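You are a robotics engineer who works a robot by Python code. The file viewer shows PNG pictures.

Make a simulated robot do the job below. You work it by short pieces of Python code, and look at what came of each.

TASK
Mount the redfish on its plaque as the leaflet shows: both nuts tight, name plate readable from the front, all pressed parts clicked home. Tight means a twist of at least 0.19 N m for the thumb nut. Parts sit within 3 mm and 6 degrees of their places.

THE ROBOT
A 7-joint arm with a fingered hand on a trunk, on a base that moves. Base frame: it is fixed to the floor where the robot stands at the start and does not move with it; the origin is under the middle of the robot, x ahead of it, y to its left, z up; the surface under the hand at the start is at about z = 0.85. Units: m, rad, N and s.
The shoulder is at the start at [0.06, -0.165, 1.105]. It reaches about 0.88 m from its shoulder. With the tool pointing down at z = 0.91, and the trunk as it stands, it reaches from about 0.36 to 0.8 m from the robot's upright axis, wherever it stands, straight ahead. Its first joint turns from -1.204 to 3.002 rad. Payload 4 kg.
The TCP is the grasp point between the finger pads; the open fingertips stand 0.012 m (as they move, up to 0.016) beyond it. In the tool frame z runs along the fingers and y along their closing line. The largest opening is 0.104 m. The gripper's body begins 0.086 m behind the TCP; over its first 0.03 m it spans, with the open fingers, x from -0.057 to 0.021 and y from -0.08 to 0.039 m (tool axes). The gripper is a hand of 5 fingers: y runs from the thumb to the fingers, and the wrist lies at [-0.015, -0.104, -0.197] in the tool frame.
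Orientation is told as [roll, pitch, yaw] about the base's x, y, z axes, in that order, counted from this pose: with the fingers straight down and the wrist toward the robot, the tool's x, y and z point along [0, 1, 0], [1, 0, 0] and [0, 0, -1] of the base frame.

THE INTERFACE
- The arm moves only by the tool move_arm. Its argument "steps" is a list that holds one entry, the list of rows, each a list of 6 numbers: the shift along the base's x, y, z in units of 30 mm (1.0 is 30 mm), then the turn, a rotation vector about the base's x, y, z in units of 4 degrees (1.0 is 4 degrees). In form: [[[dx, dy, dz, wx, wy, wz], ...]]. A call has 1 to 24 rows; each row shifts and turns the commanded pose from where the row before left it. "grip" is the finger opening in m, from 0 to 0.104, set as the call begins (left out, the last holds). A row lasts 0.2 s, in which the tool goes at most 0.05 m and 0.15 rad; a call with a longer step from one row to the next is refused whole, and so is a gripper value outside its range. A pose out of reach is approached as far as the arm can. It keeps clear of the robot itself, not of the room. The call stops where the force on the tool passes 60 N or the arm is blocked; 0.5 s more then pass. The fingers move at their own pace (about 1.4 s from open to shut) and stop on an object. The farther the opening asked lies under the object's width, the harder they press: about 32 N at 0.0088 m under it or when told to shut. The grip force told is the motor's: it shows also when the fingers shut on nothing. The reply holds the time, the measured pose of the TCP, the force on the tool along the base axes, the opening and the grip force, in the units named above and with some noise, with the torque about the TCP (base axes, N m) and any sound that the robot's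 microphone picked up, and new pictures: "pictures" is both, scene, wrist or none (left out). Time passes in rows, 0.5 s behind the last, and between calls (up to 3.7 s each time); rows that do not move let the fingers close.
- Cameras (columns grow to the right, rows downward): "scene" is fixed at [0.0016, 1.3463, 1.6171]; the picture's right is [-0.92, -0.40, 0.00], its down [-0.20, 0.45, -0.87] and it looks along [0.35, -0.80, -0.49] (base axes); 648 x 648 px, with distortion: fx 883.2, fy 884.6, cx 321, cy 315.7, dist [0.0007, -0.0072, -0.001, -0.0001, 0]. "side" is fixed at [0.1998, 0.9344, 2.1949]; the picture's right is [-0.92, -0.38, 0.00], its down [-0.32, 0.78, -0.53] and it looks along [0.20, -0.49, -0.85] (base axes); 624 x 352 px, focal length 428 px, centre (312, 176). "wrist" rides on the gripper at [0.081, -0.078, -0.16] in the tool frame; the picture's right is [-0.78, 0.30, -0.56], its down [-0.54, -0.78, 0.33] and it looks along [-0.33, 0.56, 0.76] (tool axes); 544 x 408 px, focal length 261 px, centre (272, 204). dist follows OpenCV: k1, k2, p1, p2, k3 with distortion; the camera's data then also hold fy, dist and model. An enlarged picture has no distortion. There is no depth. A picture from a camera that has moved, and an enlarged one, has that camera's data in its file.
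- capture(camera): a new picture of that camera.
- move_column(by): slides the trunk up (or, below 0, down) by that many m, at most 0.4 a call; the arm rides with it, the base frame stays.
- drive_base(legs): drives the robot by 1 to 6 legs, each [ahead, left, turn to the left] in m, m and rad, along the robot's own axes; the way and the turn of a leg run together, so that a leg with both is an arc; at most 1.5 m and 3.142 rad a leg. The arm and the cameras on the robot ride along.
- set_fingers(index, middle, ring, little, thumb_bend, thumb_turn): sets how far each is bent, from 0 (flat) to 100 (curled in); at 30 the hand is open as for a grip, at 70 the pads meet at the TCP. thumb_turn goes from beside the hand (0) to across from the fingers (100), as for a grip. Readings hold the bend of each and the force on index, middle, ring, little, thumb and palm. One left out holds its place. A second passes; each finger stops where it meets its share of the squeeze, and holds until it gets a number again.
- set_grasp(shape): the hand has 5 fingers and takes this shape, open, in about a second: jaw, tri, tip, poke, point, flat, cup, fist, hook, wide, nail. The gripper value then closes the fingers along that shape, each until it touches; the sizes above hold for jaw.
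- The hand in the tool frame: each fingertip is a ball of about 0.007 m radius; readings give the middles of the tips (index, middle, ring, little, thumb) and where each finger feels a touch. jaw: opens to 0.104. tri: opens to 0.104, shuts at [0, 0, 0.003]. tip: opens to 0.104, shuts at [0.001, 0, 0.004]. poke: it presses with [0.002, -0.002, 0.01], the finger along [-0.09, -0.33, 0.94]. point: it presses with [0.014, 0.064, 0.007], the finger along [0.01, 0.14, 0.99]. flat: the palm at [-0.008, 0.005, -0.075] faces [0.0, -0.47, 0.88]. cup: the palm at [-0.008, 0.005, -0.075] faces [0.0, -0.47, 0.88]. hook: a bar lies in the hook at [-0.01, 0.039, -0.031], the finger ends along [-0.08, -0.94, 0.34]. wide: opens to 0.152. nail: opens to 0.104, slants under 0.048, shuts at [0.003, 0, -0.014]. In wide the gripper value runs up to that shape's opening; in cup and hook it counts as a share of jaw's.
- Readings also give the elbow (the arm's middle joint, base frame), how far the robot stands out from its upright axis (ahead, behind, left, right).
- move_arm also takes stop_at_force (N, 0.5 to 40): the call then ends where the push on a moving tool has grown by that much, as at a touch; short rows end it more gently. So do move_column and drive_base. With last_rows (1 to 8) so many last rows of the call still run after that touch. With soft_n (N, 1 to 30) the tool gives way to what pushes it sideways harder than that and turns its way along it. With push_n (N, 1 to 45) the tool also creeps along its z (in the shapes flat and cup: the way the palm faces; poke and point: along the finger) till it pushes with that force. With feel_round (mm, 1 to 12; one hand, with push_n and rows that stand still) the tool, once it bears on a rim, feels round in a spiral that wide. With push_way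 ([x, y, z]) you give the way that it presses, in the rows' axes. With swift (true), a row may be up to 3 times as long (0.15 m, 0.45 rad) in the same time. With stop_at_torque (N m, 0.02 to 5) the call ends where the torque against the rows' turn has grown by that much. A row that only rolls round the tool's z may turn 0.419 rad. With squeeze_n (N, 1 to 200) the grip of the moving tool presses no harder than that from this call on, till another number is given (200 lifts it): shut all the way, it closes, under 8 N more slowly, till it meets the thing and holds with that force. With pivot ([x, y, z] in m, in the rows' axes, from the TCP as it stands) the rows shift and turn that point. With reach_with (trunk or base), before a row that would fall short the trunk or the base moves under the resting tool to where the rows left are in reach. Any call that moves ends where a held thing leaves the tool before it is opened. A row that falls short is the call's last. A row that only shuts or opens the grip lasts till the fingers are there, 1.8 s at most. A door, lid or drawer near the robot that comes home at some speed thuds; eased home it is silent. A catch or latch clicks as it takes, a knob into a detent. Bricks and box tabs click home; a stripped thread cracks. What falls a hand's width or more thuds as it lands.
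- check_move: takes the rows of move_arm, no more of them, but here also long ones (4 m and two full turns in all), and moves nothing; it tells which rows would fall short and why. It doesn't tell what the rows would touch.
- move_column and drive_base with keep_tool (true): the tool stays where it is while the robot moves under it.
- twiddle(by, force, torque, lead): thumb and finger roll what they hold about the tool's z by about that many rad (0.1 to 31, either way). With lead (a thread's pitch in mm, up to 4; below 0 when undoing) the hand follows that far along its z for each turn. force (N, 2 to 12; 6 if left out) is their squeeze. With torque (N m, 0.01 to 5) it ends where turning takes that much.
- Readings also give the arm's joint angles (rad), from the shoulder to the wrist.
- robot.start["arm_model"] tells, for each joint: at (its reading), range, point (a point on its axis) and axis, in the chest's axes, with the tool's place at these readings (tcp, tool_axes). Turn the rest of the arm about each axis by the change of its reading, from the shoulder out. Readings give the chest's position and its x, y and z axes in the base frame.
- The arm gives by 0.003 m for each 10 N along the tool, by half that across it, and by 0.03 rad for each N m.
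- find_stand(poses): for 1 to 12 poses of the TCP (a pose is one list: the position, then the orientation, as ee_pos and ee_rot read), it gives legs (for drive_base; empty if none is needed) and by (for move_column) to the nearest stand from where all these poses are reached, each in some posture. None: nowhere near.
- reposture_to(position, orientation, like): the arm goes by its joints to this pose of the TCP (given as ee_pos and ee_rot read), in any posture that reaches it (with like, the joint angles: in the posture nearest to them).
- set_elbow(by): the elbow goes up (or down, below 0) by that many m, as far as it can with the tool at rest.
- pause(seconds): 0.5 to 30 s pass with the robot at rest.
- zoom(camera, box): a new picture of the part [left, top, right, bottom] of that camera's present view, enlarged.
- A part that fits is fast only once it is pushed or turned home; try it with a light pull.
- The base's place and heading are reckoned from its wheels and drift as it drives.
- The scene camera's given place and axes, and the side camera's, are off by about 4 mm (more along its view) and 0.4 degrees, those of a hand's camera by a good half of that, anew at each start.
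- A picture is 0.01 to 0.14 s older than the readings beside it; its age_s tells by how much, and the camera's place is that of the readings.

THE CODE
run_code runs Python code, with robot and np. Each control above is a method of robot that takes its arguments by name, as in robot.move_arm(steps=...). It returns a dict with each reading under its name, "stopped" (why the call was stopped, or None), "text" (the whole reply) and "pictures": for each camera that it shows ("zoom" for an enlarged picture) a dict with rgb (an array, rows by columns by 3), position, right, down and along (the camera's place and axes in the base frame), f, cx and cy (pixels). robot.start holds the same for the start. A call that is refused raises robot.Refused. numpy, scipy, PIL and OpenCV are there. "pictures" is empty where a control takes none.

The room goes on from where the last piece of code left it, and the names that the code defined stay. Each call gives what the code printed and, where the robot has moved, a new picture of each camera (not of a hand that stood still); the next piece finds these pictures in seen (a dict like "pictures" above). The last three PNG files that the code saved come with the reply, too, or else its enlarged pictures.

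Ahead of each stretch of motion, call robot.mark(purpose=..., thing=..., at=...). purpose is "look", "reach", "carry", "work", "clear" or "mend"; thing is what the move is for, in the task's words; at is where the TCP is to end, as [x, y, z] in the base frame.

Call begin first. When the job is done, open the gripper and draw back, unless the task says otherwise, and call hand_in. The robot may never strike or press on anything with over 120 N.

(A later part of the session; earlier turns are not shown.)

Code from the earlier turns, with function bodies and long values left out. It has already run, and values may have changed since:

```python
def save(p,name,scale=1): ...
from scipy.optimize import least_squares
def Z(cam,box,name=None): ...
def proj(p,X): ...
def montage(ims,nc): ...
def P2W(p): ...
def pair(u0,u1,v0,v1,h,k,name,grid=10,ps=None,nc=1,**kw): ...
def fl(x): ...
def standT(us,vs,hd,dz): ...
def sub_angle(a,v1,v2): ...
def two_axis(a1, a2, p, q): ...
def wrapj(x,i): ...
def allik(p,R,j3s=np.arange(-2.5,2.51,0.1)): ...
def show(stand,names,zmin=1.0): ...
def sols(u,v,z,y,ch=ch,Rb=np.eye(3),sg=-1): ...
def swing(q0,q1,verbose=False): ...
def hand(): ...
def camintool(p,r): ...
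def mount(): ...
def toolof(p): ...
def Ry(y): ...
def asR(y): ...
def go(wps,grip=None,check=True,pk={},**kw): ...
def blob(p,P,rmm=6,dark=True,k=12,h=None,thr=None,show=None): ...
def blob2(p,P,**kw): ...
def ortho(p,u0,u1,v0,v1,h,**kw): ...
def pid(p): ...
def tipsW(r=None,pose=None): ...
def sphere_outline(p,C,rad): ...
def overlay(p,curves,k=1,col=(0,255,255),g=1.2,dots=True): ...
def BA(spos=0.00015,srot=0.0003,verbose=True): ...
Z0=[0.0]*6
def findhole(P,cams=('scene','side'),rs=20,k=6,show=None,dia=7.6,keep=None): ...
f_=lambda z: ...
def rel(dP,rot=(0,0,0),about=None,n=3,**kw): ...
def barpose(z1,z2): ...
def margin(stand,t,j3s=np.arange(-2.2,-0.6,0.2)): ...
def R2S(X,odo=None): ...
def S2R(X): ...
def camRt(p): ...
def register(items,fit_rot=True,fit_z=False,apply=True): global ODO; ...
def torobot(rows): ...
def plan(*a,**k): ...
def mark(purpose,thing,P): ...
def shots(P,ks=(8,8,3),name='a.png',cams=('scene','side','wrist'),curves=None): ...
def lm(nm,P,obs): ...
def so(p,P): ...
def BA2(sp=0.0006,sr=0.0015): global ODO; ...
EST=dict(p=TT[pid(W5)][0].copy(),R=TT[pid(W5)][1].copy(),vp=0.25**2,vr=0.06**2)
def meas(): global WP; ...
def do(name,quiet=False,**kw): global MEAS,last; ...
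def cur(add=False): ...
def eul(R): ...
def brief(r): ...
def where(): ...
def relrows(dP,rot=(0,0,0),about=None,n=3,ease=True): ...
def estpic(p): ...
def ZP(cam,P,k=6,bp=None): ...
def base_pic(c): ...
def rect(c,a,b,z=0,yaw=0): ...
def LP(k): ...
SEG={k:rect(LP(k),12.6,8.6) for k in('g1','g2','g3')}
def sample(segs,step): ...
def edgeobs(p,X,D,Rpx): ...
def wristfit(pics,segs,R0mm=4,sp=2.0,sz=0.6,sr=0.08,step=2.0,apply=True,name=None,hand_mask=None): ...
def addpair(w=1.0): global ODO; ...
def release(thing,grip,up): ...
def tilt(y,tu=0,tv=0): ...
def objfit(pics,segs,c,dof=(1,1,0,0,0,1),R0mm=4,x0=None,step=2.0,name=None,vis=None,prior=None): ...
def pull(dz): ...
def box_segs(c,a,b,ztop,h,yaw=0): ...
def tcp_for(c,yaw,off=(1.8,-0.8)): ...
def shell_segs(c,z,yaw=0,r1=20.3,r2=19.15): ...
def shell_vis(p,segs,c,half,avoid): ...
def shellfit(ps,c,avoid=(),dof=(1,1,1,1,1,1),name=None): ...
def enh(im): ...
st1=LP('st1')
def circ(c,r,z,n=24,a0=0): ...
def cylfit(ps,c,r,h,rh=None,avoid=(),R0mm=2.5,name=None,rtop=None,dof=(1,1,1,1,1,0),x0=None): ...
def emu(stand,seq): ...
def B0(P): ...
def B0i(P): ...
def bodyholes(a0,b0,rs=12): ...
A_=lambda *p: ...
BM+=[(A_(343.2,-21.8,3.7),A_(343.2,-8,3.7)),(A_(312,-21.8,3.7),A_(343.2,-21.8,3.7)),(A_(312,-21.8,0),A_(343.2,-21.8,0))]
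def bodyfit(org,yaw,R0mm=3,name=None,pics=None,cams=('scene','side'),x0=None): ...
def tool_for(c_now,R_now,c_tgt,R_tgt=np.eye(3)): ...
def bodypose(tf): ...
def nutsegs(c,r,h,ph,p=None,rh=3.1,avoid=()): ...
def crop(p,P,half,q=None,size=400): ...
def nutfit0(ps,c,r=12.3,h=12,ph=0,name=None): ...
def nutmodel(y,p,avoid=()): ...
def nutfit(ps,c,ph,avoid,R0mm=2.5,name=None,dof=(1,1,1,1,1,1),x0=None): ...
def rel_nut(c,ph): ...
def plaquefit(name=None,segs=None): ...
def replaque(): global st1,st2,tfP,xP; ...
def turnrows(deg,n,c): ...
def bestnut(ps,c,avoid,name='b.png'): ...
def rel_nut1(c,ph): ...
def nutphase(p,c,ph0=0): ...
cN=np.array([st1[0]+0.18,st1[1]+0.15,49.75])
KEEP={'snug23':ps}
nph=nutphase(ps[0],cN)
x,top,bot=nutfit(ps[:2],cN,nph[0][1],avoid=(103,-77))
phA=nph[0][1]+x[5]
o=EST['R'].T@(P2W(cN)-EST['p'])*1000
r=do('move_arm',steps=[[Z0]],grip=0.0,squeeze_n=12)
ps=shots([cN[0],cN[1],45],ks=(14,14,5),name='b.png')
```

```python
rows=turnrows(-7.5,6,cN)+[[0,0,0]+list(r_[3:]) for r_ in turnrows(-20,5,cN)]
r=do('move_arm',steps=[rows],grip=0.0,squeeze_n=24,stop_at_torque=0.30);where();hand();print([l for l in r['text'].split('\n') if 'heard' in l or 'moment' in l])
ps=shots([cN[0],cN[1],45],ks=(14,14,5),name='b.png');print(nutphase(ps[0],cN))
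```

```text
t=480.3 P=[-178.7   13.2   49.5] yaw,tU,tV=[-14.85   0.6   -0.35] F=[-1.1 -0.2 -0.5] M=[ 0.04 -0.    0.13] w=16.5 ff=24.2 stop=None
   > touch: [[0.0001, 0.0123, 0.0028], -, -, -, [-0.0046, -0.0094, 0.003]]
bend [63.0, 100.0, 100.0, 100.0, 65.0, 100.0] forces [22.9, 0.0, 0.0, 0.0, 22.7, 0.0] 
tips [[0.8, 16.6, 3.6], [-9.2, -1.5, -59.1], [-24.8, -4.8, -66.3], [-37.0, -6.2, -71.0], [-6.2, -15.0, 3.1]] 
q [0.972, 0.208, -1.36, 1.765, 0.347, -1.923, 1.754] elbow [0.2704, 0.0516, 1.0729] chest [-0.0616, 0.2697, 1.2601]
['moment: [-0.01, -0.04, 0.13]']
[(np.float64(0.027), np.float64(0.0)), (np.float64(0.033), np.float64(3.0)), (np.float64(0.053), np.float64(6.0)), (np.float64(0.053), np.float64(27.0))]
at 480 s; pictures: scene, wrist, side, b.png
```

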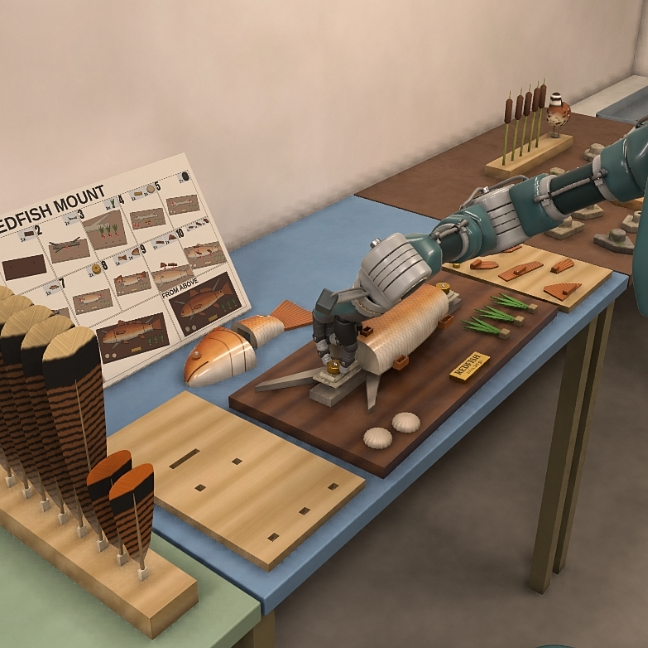

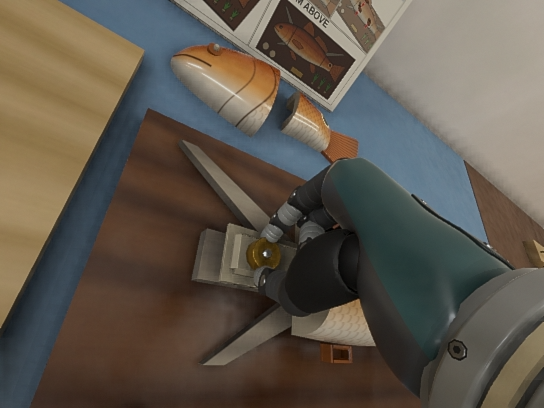

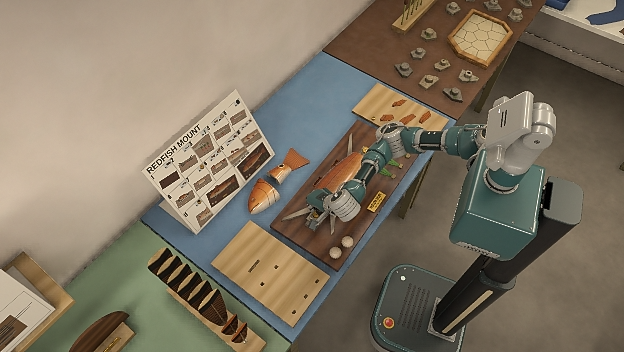

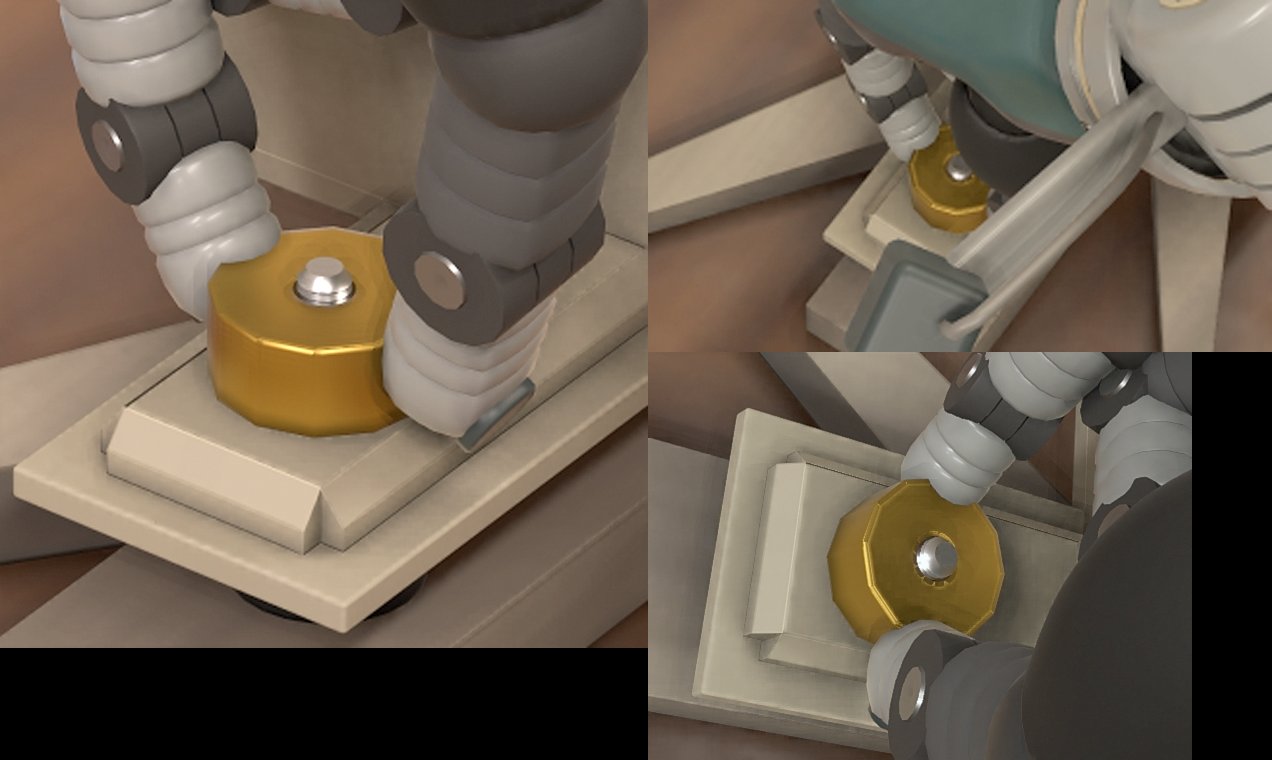

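```python
r=do('move_arm',steps=[[Z0]]);hand()
```

```text
t=480.7 P=[-178.5   13.1   49.5] yaw,tU,tV=[-14.8    0.59  -0.39] F=[ 0.8 -0.  -0.6] M=[0.01 0.02 0.15] w=16.2 ff=23.5 stop=None
   > mean force: [0.14, 0.39, -0.52]
   > touch: [[0.0, 0.0119, 0.0038], -, -, -, [-0.0039, -0.0097, 0.0026]]
bend [63.0, 100.0, 100.0, 100.0, 65.0, 100.0] forces [22.8, 0.0, 0.0, 0.1, 23.1, 0.1] 
tips [[0.8, 16.6, 3.6], [-9.2, -1.5, -59.1], [-24.8, -4.8, -66.3], [-37.0, -6.2, -71.0], [-5.0, -15.5, 2.3]] 
q [0.972, 0.208, -1.36, 1.766, 0.347, -1.923, 1.752] elbow [0.2704, 0.0516, 1.0729] chest [-0.0618, 0.2695, 1.2601]
at 481 s; pictures: scene, wrist, side
```

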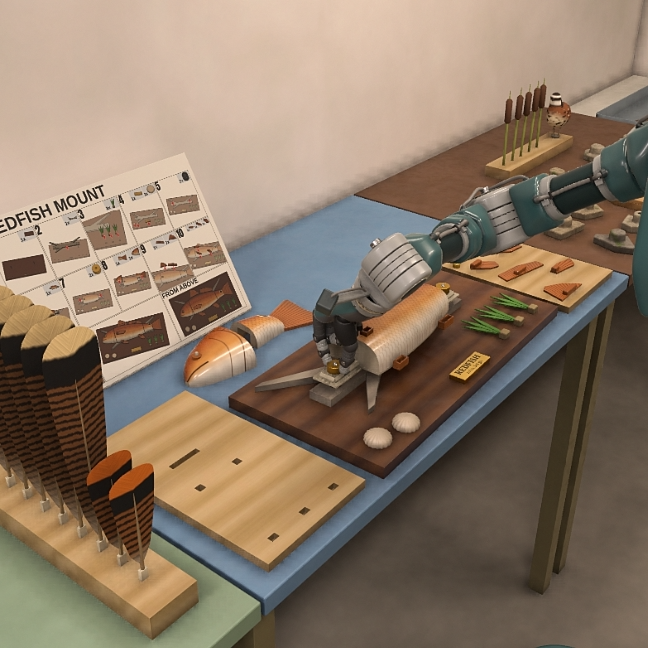

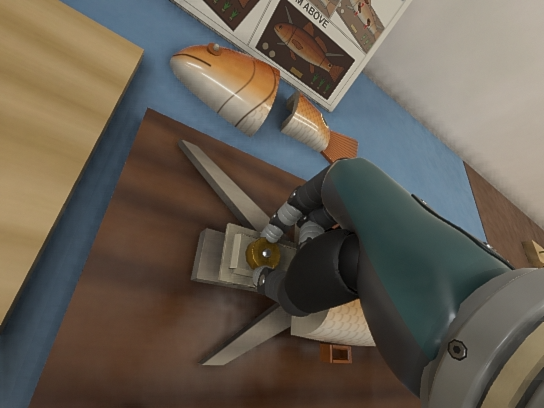

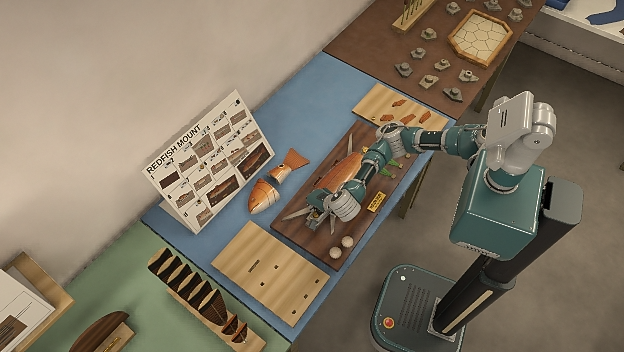

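```python
for i in range(3):
    r=do('move_arm',steps=[[Z0]],quiet=True);tp=np.round(np.array(r['fingertips'])*1000,1)[[0,4]]
    print(r['t'],tp.tolist(),r['finger forces'],r['moment'],r['ft_force'])
    if tp[1,0]>0.5 or r['moment'][2]>0.24: break
ps=shots([cN[0],cN[1],45],ks=(14,14,5),name='b.png');print(nutphase(ps[0],cN))
```

```text
481.1 [[0.8, 16.6, 3.6], [-3.5, -15.2, 2.8]] [24.2, 0.1, 0.0, 0.0, 24.4, 0.0] [0.02, -0.03, 0.22] [-0.2, 0.4, 0.0]
481.4 [[0.1, 15.9, 2.6], [-3.8, -15.4, 2.4]] [24.7, 0.0, 0.0, 0.0, 24.7, 0.0] [0.02, 0.0, 0.26] [0.1, -0.3, 0.0]
[(np.float64(0.018), np.float64(3.0)), (np.float64(0.033), np.float64(0.0)), (np.float64(0.053), np.float64(27.0)), (np.float64(0.061), np.float64(6.0))]
at 481 s; pictures: scene, wrist, side, b.png
```

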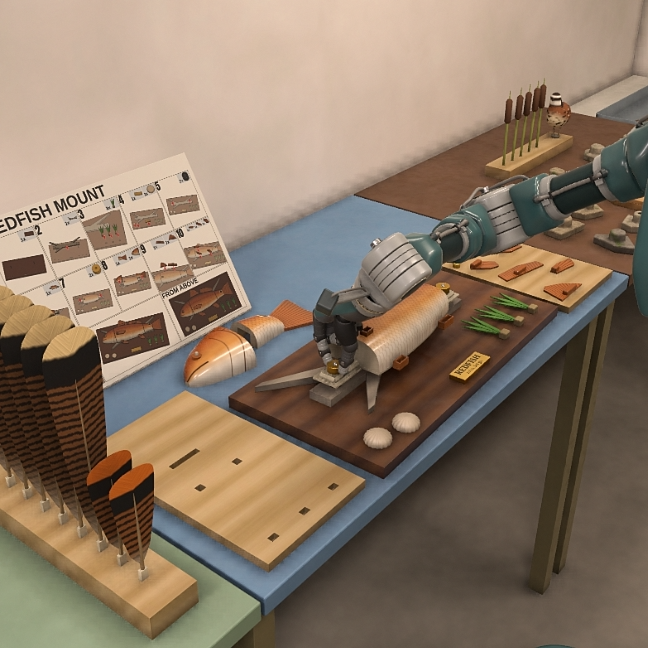

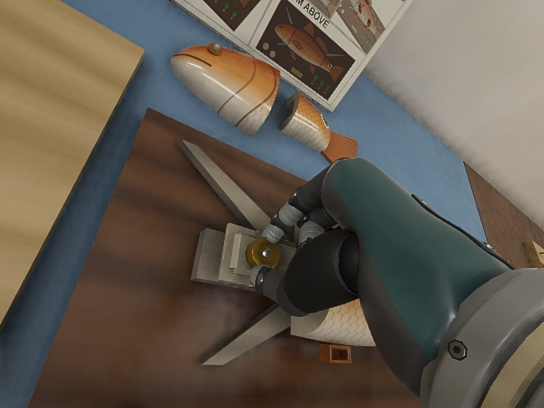

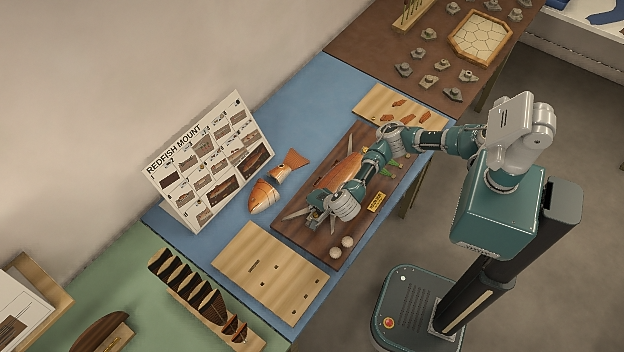

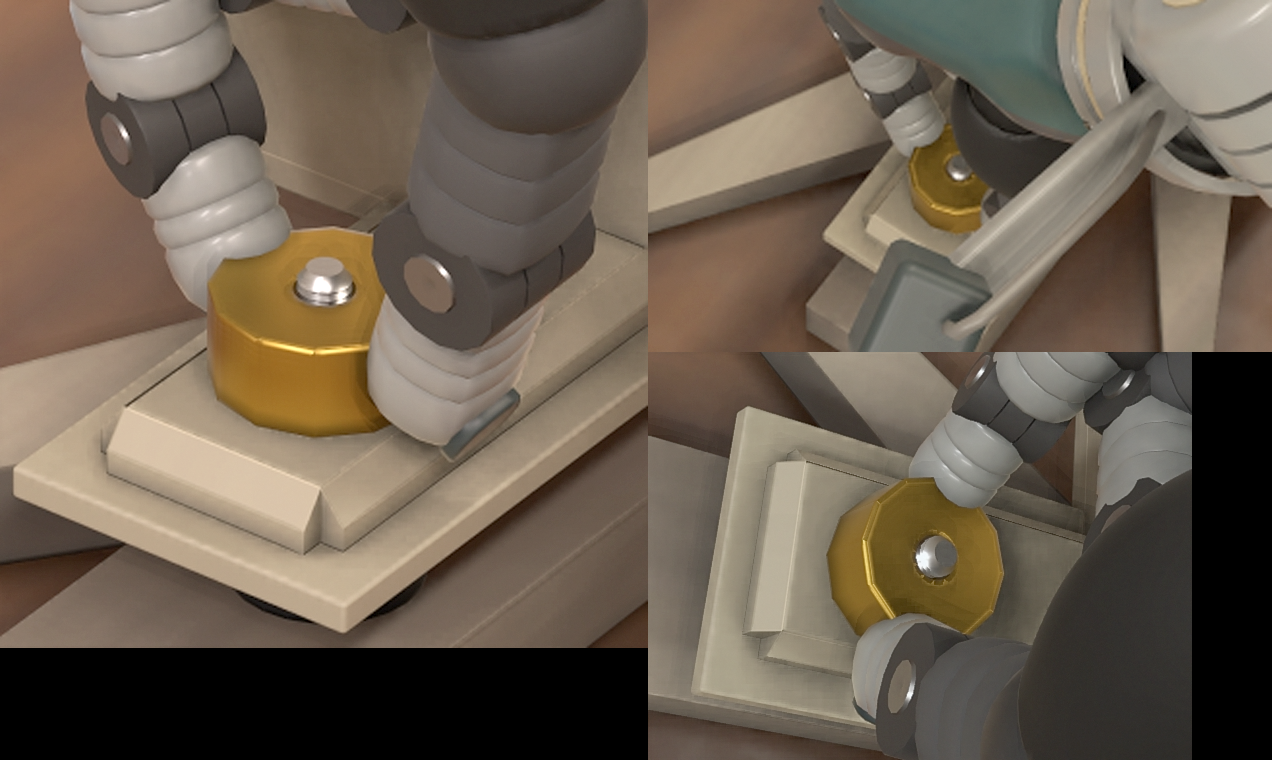

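```python
for i in range(2):
    r=do('move_arm',steps=[[Z0]],quiet=True);tp=np.round(np.array(r['fingertips'])*1000,1)[[0,4]]
    print(r['t'],tp.tolist(),r['finger forces'],r['moment'],r['ft_force'],[l for l in r['text'].split('\n') if 'heard' in l])
    if tp[1,0]>-1.0 or r['moment'][2]>0.29: break
ps=shots([cN[0],cN[1],45],ks=(14,14,5),name='b.png');print(nutphase(ps[0],cN))
```

```text
481.7 [[0.1, 15.9, 2.6], [-3.8, -15.4, 2.4]] [24.5, 0.0, 0.0, 0.1, 24.8, 0.1] [0.03, -0.01, 0.22] [0.0, -0.7, 0.6] []
482.0 [[0.1, 15.9, 2.6], [-3.8, -15.4, 2.4]] [24.5, 0.0, 0.0, 0.0, 24.8, 0.0] [-0.01, 0.03, 0.23] [-0.8, 0.0, 0.0] []
[(np.float64(0.024), np.float64(0.0)), (np.float64(0.026), np.float64(3.0)), (np.float64(0.054), np.float64(27.0)), (np.float64(0.058), np.float64(6.0))]
at 482 s; pictures: scene, wrist, side, b.png
```

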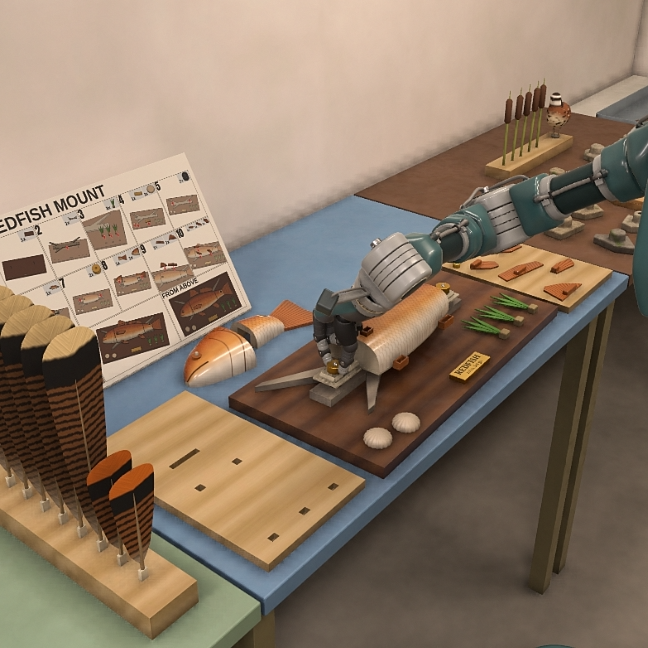

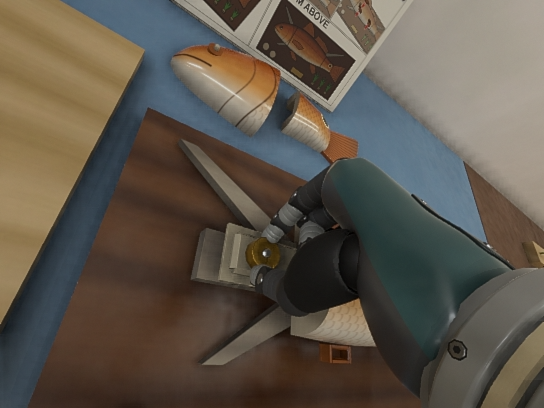

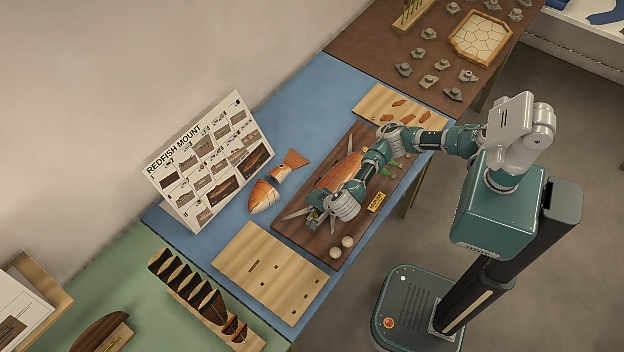

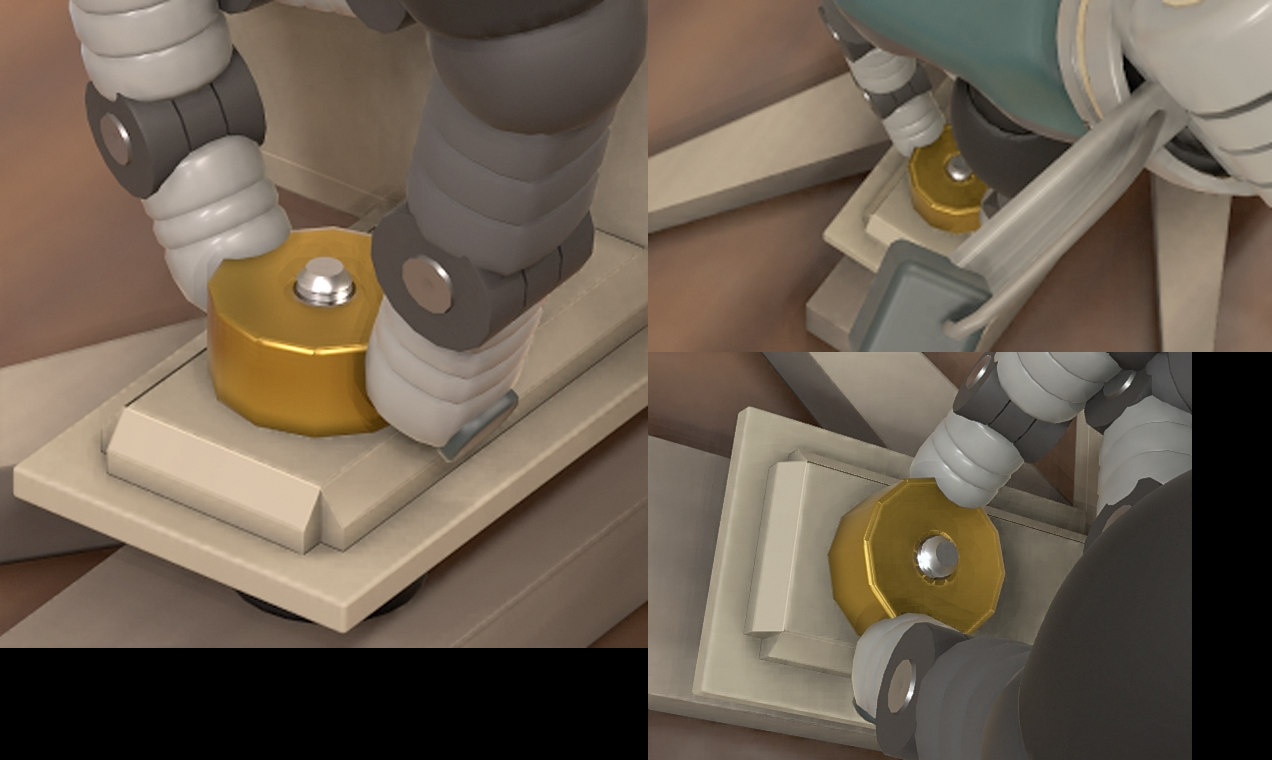

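```python
rows=[[0,0,0]+list(r_[3:]) for r_ in turnrows(-6,4,cN)]
r=do('move_arm',steps=[rows],grip=0.0,squeeze_n=26,stop_at_torque=0.12);hand()
for i in range(2):
    tp=np.round(np.array(r['fingertips'])*1000,1)[[0,4]]
    if tp[1,0]>0 or r['moment'][2]>0.31: break
    r=do('move_arm',steps=[[Z0]],quiet=True)
    print(r['t'],np.round(np.array(r['fingertips'])*1000,1)[[0,4]].tolist(),r['finger forces'],r['moment'],r['ft_force'],[l for l in r['text'].split('\n') if 'heard' in l])
ps=shots([cN[0],cN[1],45],ks=(14,14,5),name='b.png');print(nutphase(ps[0],cN))
```

```text
t=483.1 P=[-178.2   13.1   49.9] yaw,tU,tV=[-20.54   0.41  -0.42] F=[-0.1 -1.5  0.1] M=[-0.03 -0.01  0.26] w=16.5 ff=26.3 stop=None
   > touch: [[-0.0005, 0.0132, 0.0052], -, -, -, [-0.0011, -0.01, 0.0028]]
bend [63.0, 100.0, 100.0, 100.0, 65.0, 100.0] forces [25.5, 0.0, 0.0, 0.0, 26.8, 0.1] 
tips [[1.2, 15.9, 3.8], [-9.2, -1.5, -59.1], [-24.8, -4.8, -66.3], [-37.0, -6.2, -71.0], [-2.4, -14.2, 2.8]] 
q [0.96, 0.176, -1.335, 1.73, 0.342, -1.979, 1.808] elbow [0.2738, 0.0603, 1.0679] chest [-0.0611, 0.2698, 1.2601]
483.4 [[1.2, 15.9, 3.8], [-2.4, -14.2, 2.8]] [25.6, 0.0, 0.1, 0.0, 27.2, 0.1] [0.02, -0.01, 0.33] [-1.1, -0.9, 0.5] []
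[(np.float64(0.031), np.float64(0.0)), (np.float64(0.05), np.float64(3.0)), (np.float64(0.055), np.float64(27.0)), (np.float64(0.074), np.float64(24.0))]
at 483 s; pictures: scene, wrist, side, b.png
```

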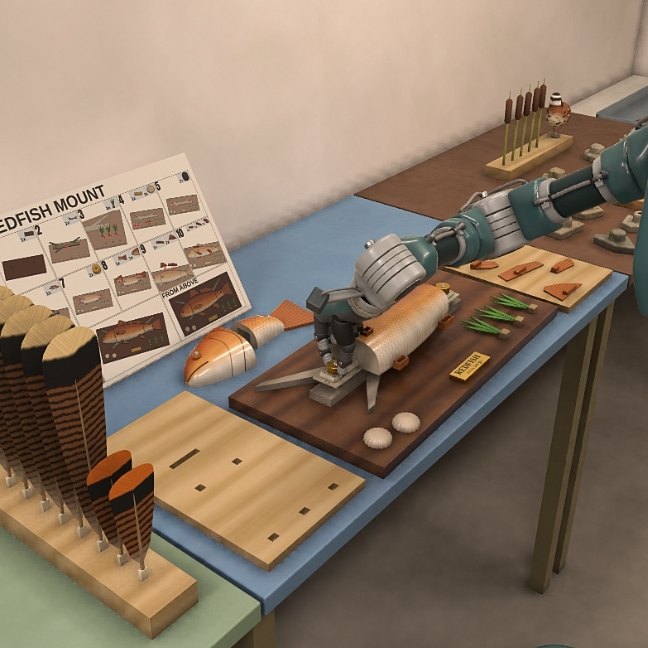

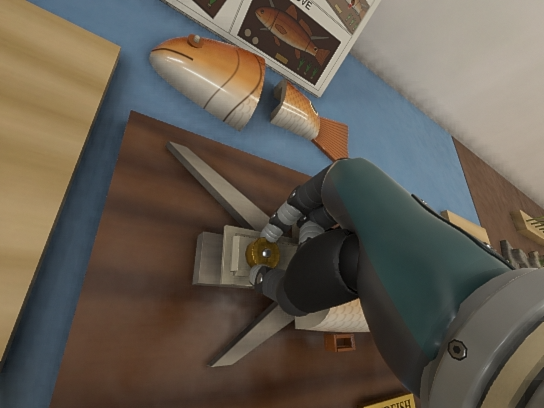

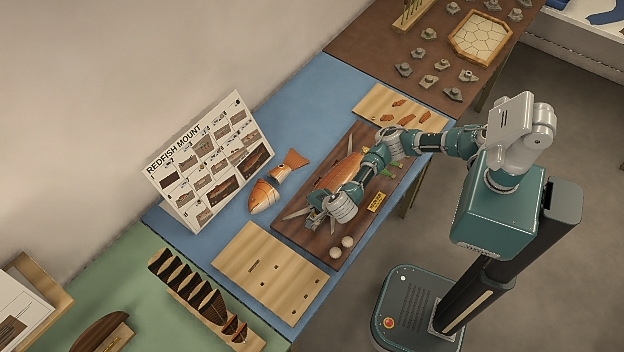

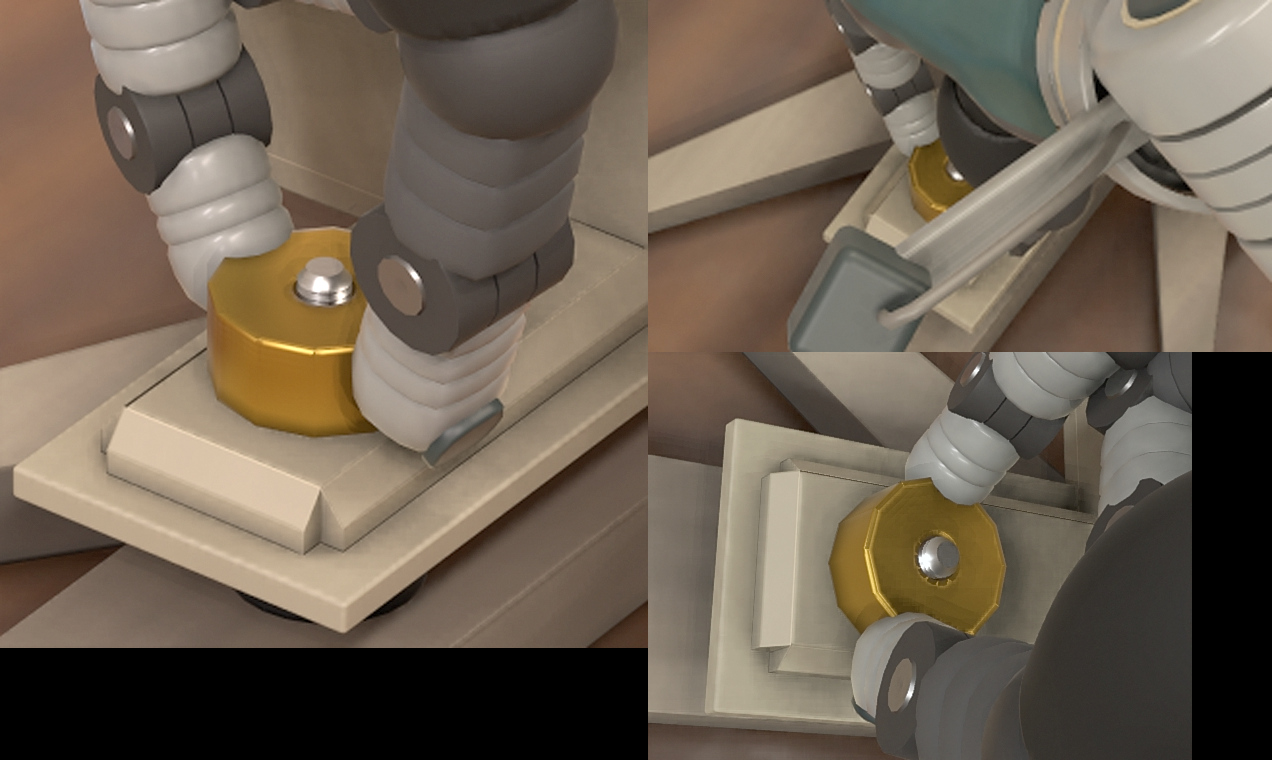

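```python
r=release('thumb nut',0.040,40);hand()
replaque();cN=np.array([st1[0]+0.18,st1[1]+0.15,49.75])
ps=[ZP(cm,cN-[0,0,5],k=14) for cm in ('scene','side')];nph=nutphase(ps[0],cN);print(nph)
pw=[ZP('wrist',P,k=k) for P,k in (([-285,100,0],2.5),([-200,140,0],2.5),([-285,-40,0],2.5),([-178,15,45],4))]
x=wristfit(pw,[SEG['plaque'][0],SEG['plaque'][3]]+nutmodel(np.array([*cN,12.58,10.85,nph[0][1],3.12]),pw[3])[:-12],R0mm=3,step=1.0);addpair()
HW=[ZP('wrist',[-225,225,0],k=3),ZP('wrist',[-70,240,0],k=3)]
HS=[ZP('scene',[-225,225,0],k=6),ZP('scene',[-70,240,0],k=5),ZP('side',[-225,225,0],k=8),ZP('side',[-70,240,0],k=6)]
save(montage([overlay(p,[],g=1.15) for p in HS[:2]+HS[2:]+HW],2),'a.png')
L=Z('scene',[60,255,240,345]);save(overlay(L,[],g=1.0),'b.png')
```

```text
t=484.9 P=[-178.    13.3   49.9] yaw,tU,tV=[-20.56   0.34  -0.36] F=[0.4 0.9 1.2] M=[ 0.    0.03 -0.01] w=41.8 ff=0.2 stop=None
   > mean force: [-0.49, -0.36, -0.73]
bend [54.0, 93.0, 96.0, 97.0, 53.0, 100.0] forces [0.0, 0.0, 0.1, 0.0, 0.0, 0.1] 
tips [[0.0, 27.3, 4.5], [-8.9, -3.7, -47.8], [-25.2, -7.6, -56.9], [-36.5, -8.3, -62.8], [0.0, -28.4, 3.5]] 
q [0.96, 0.173, -1.333, 1.726, 0.342, -1.984, 1.813] elbow [0.2738, 0.0634, 1.0686] chest [-0.0609, 0.2699, 1.2601]
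objfit [ 0.74 -2.47  0.    0.    0.    0.79] ['scene n=40 inl=40 med=0.05', 'scene n=45 inl=45 med=0.02', 'scene n=56 inl=56 med=0.02', 'scene n=47 inl=47 med=0.06', 'scene n=26 inl=25 med=0.07', 'side n=68 inl=68 med=0.00', 'side n=61 inl=59 med=0.00', 'side n=54 inl=42 med=0.18', 'side n=36 inl=36 med=0.01', 'side n=57 inl=43 med=0.19']
studs [-177.7645   15.2392   52.3328] [143.5903  19.7087  52.334 ]
[(np.float64(0.026), np.float64(3.0)), (np.float64(0.037), np.float64(0.0)), (np.float64(0.045), np.float64(27.0)), (np.float64(0.053), np.float64(6.0))]
wristfit d= [-0.26  1.54  0.19 -0.09  0.02 -0.26] n=141 inl=133 med=0.06 mm
tool [-178.27   14.81   50.14] [-20.82   0.25  -0.34]
odo turn -0.044 dz 0.13 res [[-1.2, -0.5, 0.1], [0.1, 0.7, 0.1], [-1.1, -1.0, -0.1], [0.6, 1.3, -1.1], [0.8, 0.2, 0.7], [0.9, -0.7, -0.1]]
at 485 s; pictures: scene, wrist, side, a.png, b.png
```

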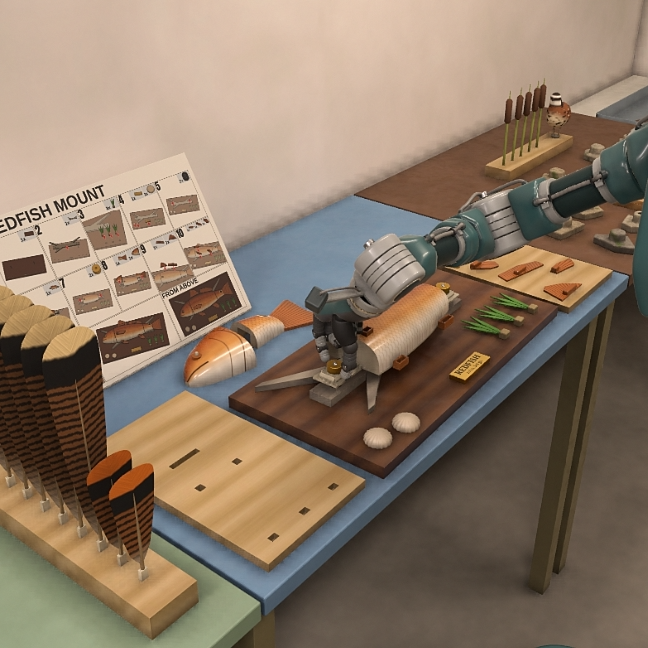

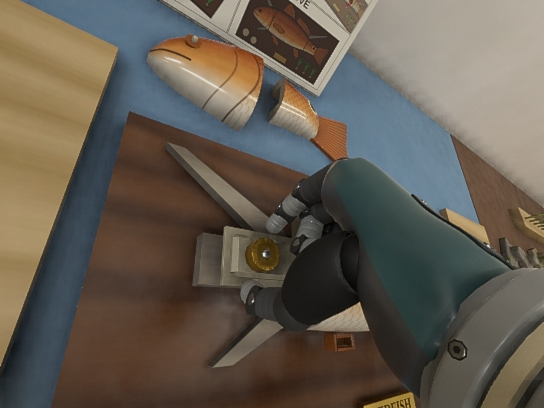

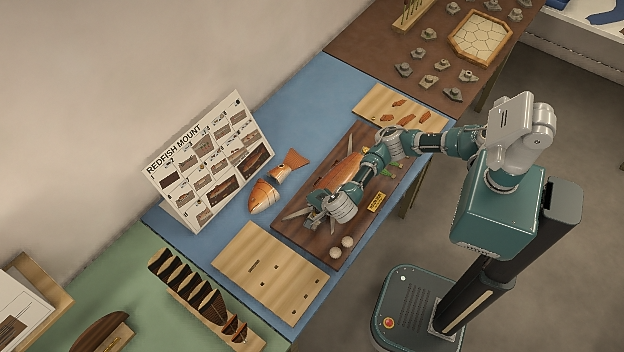

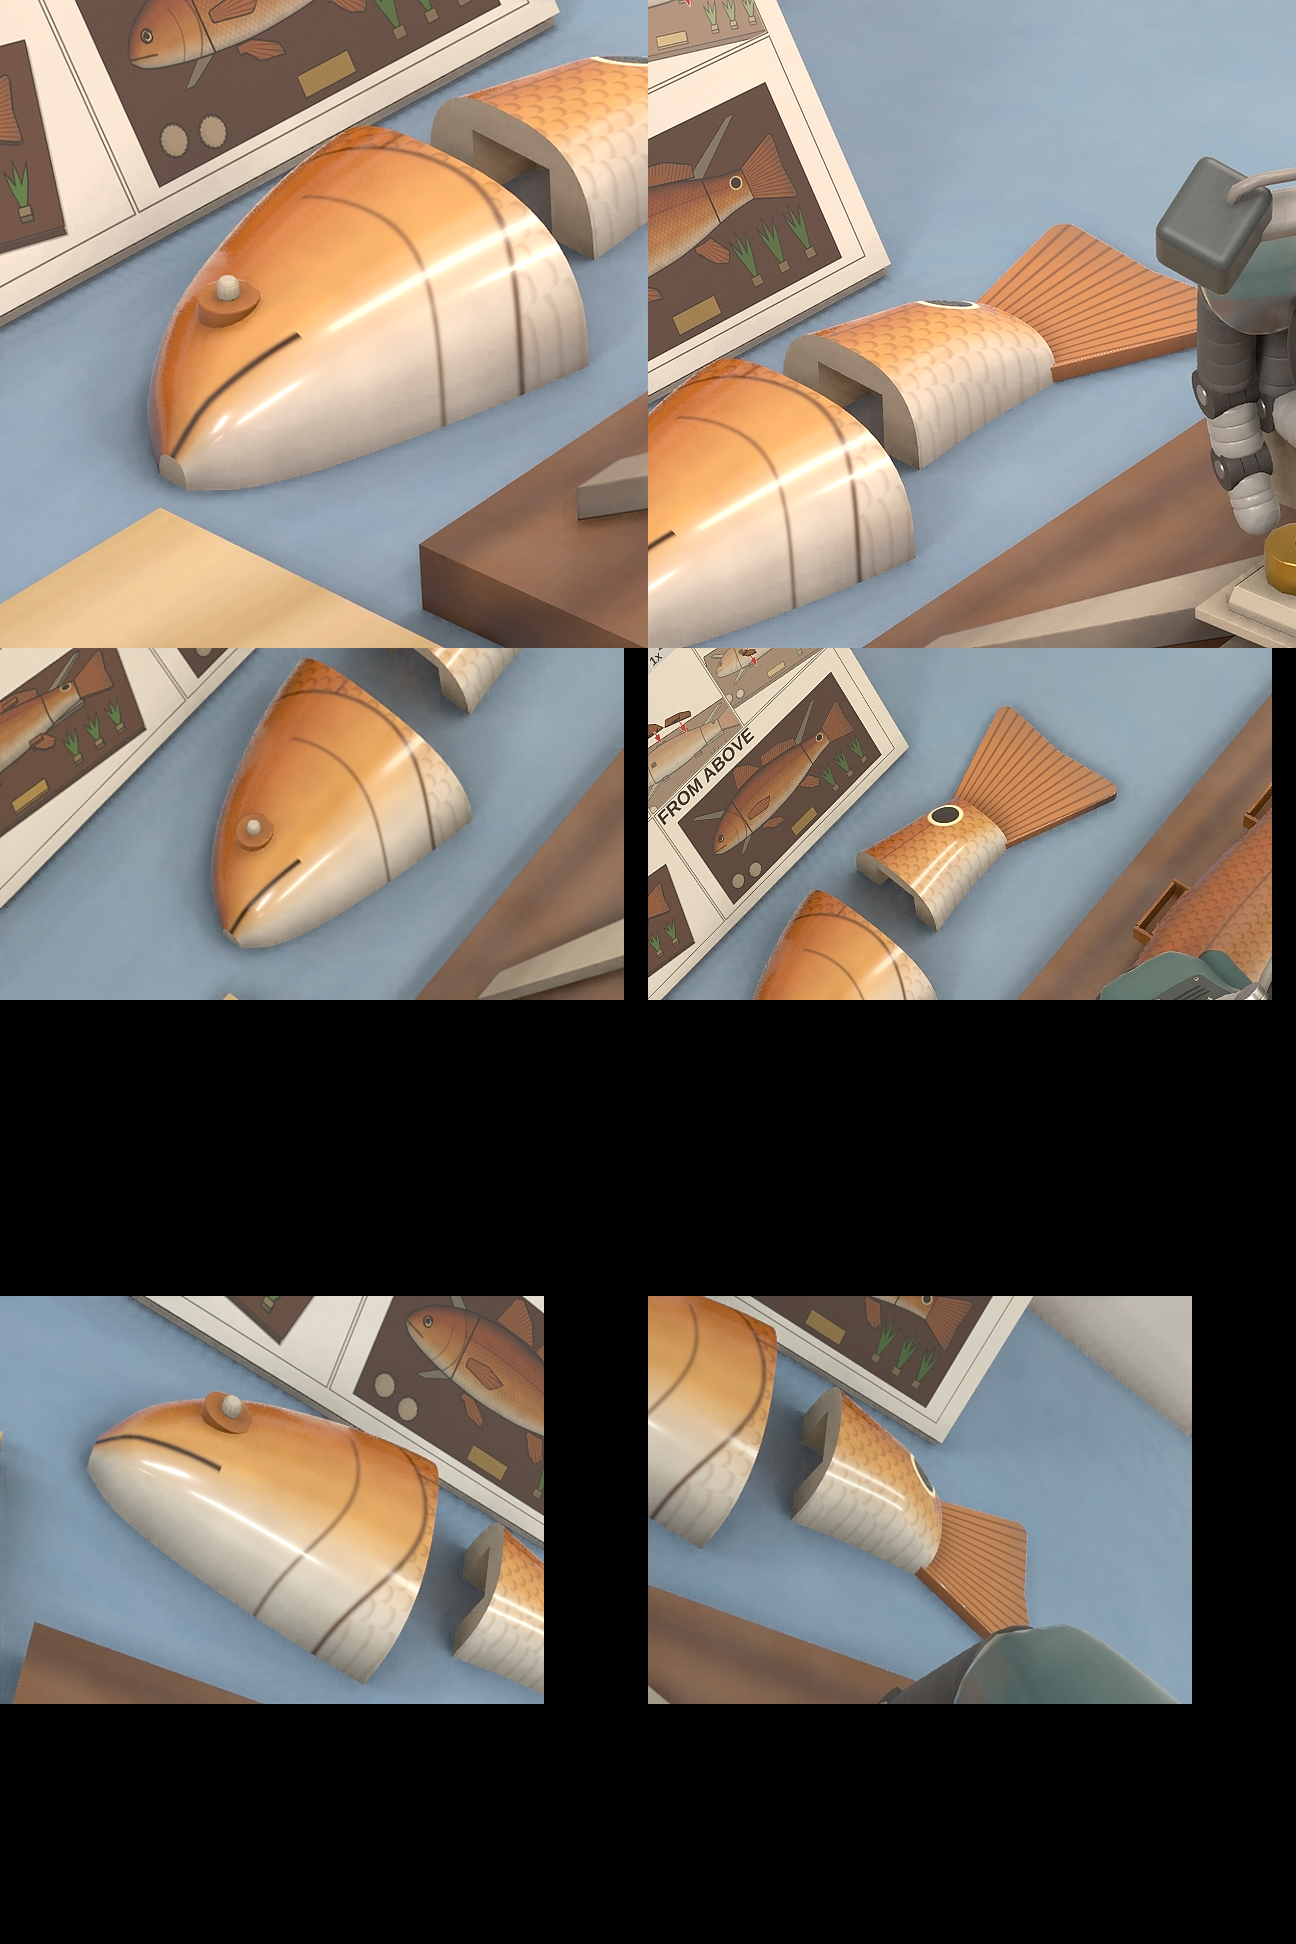

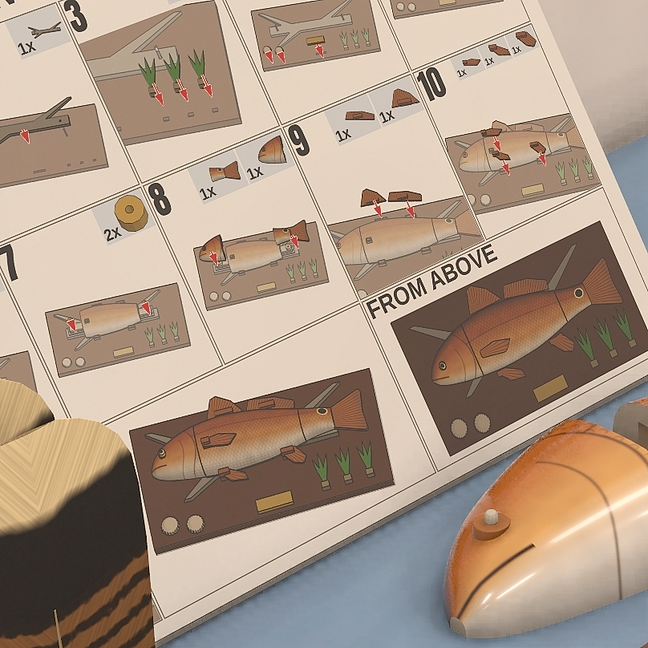

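```python
pair(-300,-150,160,300,-20,3.4,'a.png',ps=[HS[0],HS[2],HW[0]],nc=3,grid=10)
print(len(BM)); print(np.round(np.array([np.r_[a,b] for a,b in BM]),1)[:14])
```

```text
40
[[-24.8 -21.8   3.7  40.  -21.8   3.7]
 [-24.8 -21.8   0.   40.  -21.8   0. ]
 [-24.8 -21.8   3.7 -24.8  22.    3.7]
 [-24.8 -21.8   0.  -24.8  22.    0. ]
 [-17.1  12.9  10.9  40.   12.9  10.9]
 [  3.8   0.   10.9   3.1   2.3  10.9]
 [  3.1   2.3  10.9   1.2   3.7  10.9]
 [  1.2   3.7  10.9  -1.2   3.7  10.9]
 [ -1.2   3.7  10.9  -3.1   2.3  10.9]
 [ -3.1   2.3  10.9  -3.8   0.   10.9]
 [ -3.8   0.   10.9  -3.1  -2.3  10.9]
 [ -3.1  -2.3  10.9  -1.2  -3.7  10.9]
 [ -1.2  -3.7  10.9   1.2  -3.7  10.9]
 [  1.2  -3.7  10.9   3.1  -2.3  10.9]]
at 485 s; pictures: a.png
```

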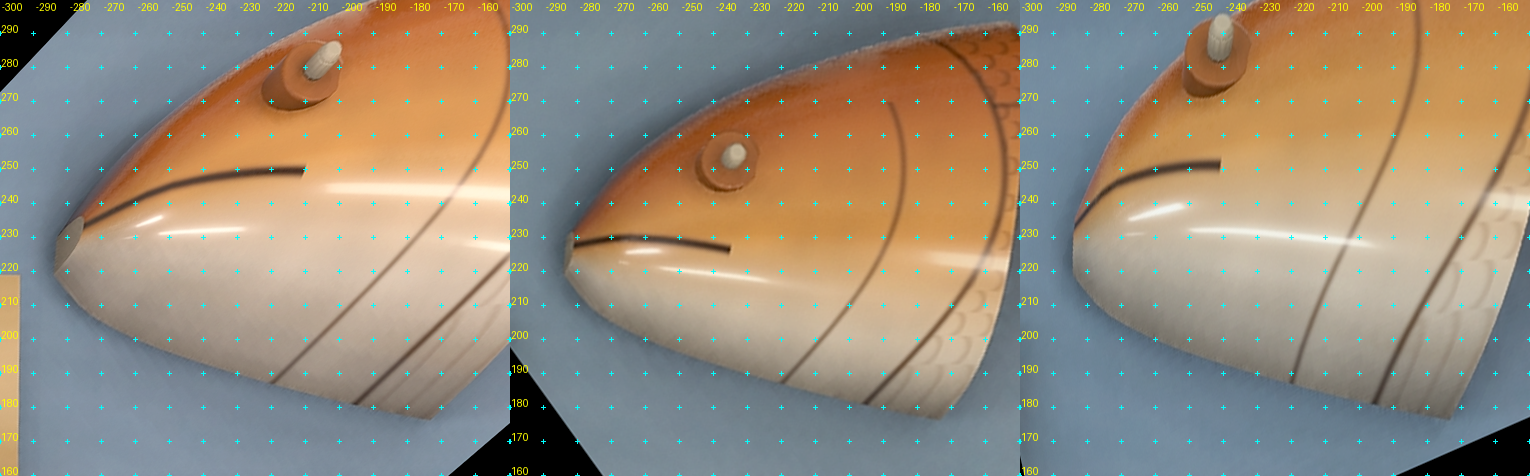

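```python
def curvefit(pics,model,y0,sig,Rs=(3,1.8,1.0,0.7),name=None,nc=2):
    """model(y,p)-> points, tangents (plaque mm); soft prior sig about y0"""
    y0=np.array(y0,float);y=y0.copy();sig=np.array(sig,float)
    for Rmm in Rs:
        ob=[]
        for p in pics:
            X,D=model(y,p);sc=p['f']/np.linalg.norm(P2W(X)-camRt(p)[1],axis=1)/1000
            m,n,ok=edgeobs(p,X,D,np.maximum(Rmm*sc,2.0));ob.append((p,m,n,ok,sc))
        cc=max(0.25,Rmm/4)
        def res(y): return [(((proj(p,P2W(model(y,p)[0]))-m)*n).sum(1)/sc)[ok] for p,m,n,ok,sc in ob]
        def f(z):
            y=y0+z*sig;r=np.concatenate(res(y))/cc
            return np.concatenate([np.sign(r)*np.sqrt(np.log1p(r**2)),z])
        y=y0+sig*least_squares(f,(y-y0)/sig+1e-3).x
    print(np.round(y,2),['%s %d/%d med %.2f'%(p['cam'],(np.abs(r)<0.3).sum(),len(r),np.median(np.abs(r)) if len(r) else -1) for p,r in zip(pics,res(y))])
    if name: save(montage([overlay(p,[proj(p,P2W(model(y,p)[0]))],g=1.15) for p in pics],nc),name)
    return y
def arch(a,H,n,t):
    t=np.radians(t);return np.stack([-a*np.sign(np.cos(t))*np.abs(np.cos(t))**(2/n),H*np.abs(np.sin(t))**(2/n)],1)
def archpts(o,th,a,H,n,t0,t1,N=50):
    t=np.linspace(t0,t1,N);e=np.array([-np.sin(np.radians(th)),np.cos(np.radians(th)),0])
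    f=lambda t:(lambda q:np.array(o)+q[:,:1]*e+q[:,1:]*[0,0,1])(arch(a,H,n,t))
    X=f(t);D=f(t+0.1)-X;return X,D/np.linalg.norm(D,axis=1)[:,None]
rngH={'scene':(1,100),'side':(1,130),'wrist':(1,105)}
def mH(y,p):
    u,v,th,a,H,n=y;e=np.array([-np.sin(np.radians(th)),np.cos(np.radians(th)),0])
    return archpts(np.array([u,v,-20])+a*e,th,a,H,n,*rngH[p['cam']])
yH=curvefit([HS[0],HS[2],HW[0]],mH,[-173.5,176.5,-5,53.7,44,2.4],[0.5,0.5,3,3,4,0.5],Rs=(5,3,1.8,1.0,0.7),name='a.png')
rngT={'scene':(1,150),'side':(1,175),'wrist':(1,130)}
def mT(y,p):
    u,v,th,a,H,n=y;e=np.array([-np.sin(np.radians(th)),np.cos(np.radians(th)),0])
    return archpts(np.array([u,v,-20])+a*e,th,a,H,n,*rngT[p['cam']])
HT=[ZP('scene',[-125,245,0],k=9),ZP('side',[-110,245,0],k=12),ZP('wrist',[-115,240,0],k=5)]
yT=curvefit(HT,mT,[-130.9,212.3,-5.5,34.8,30,2.4],[0.7,0.7,3,3,4,0.5],Rs=(4,2.5,1.5,1.0,0.7),name='b.png')
```

```text
[-173.61  176.33   -5.1    54.38   45.06    2.8 ] ['scene 50/50 med 0.03', 'side 50/50 med 0.00', 'wrist 50/50 med 0.00']
[-131.55  211.41   -6.46   34.78   34.07    2.82] ['scene 49/50 med 0.04', 'side 49/50 med 0.05', 'wrist 49/50 med 0.03']
at 485 s; pictures: a.png, b.png
```

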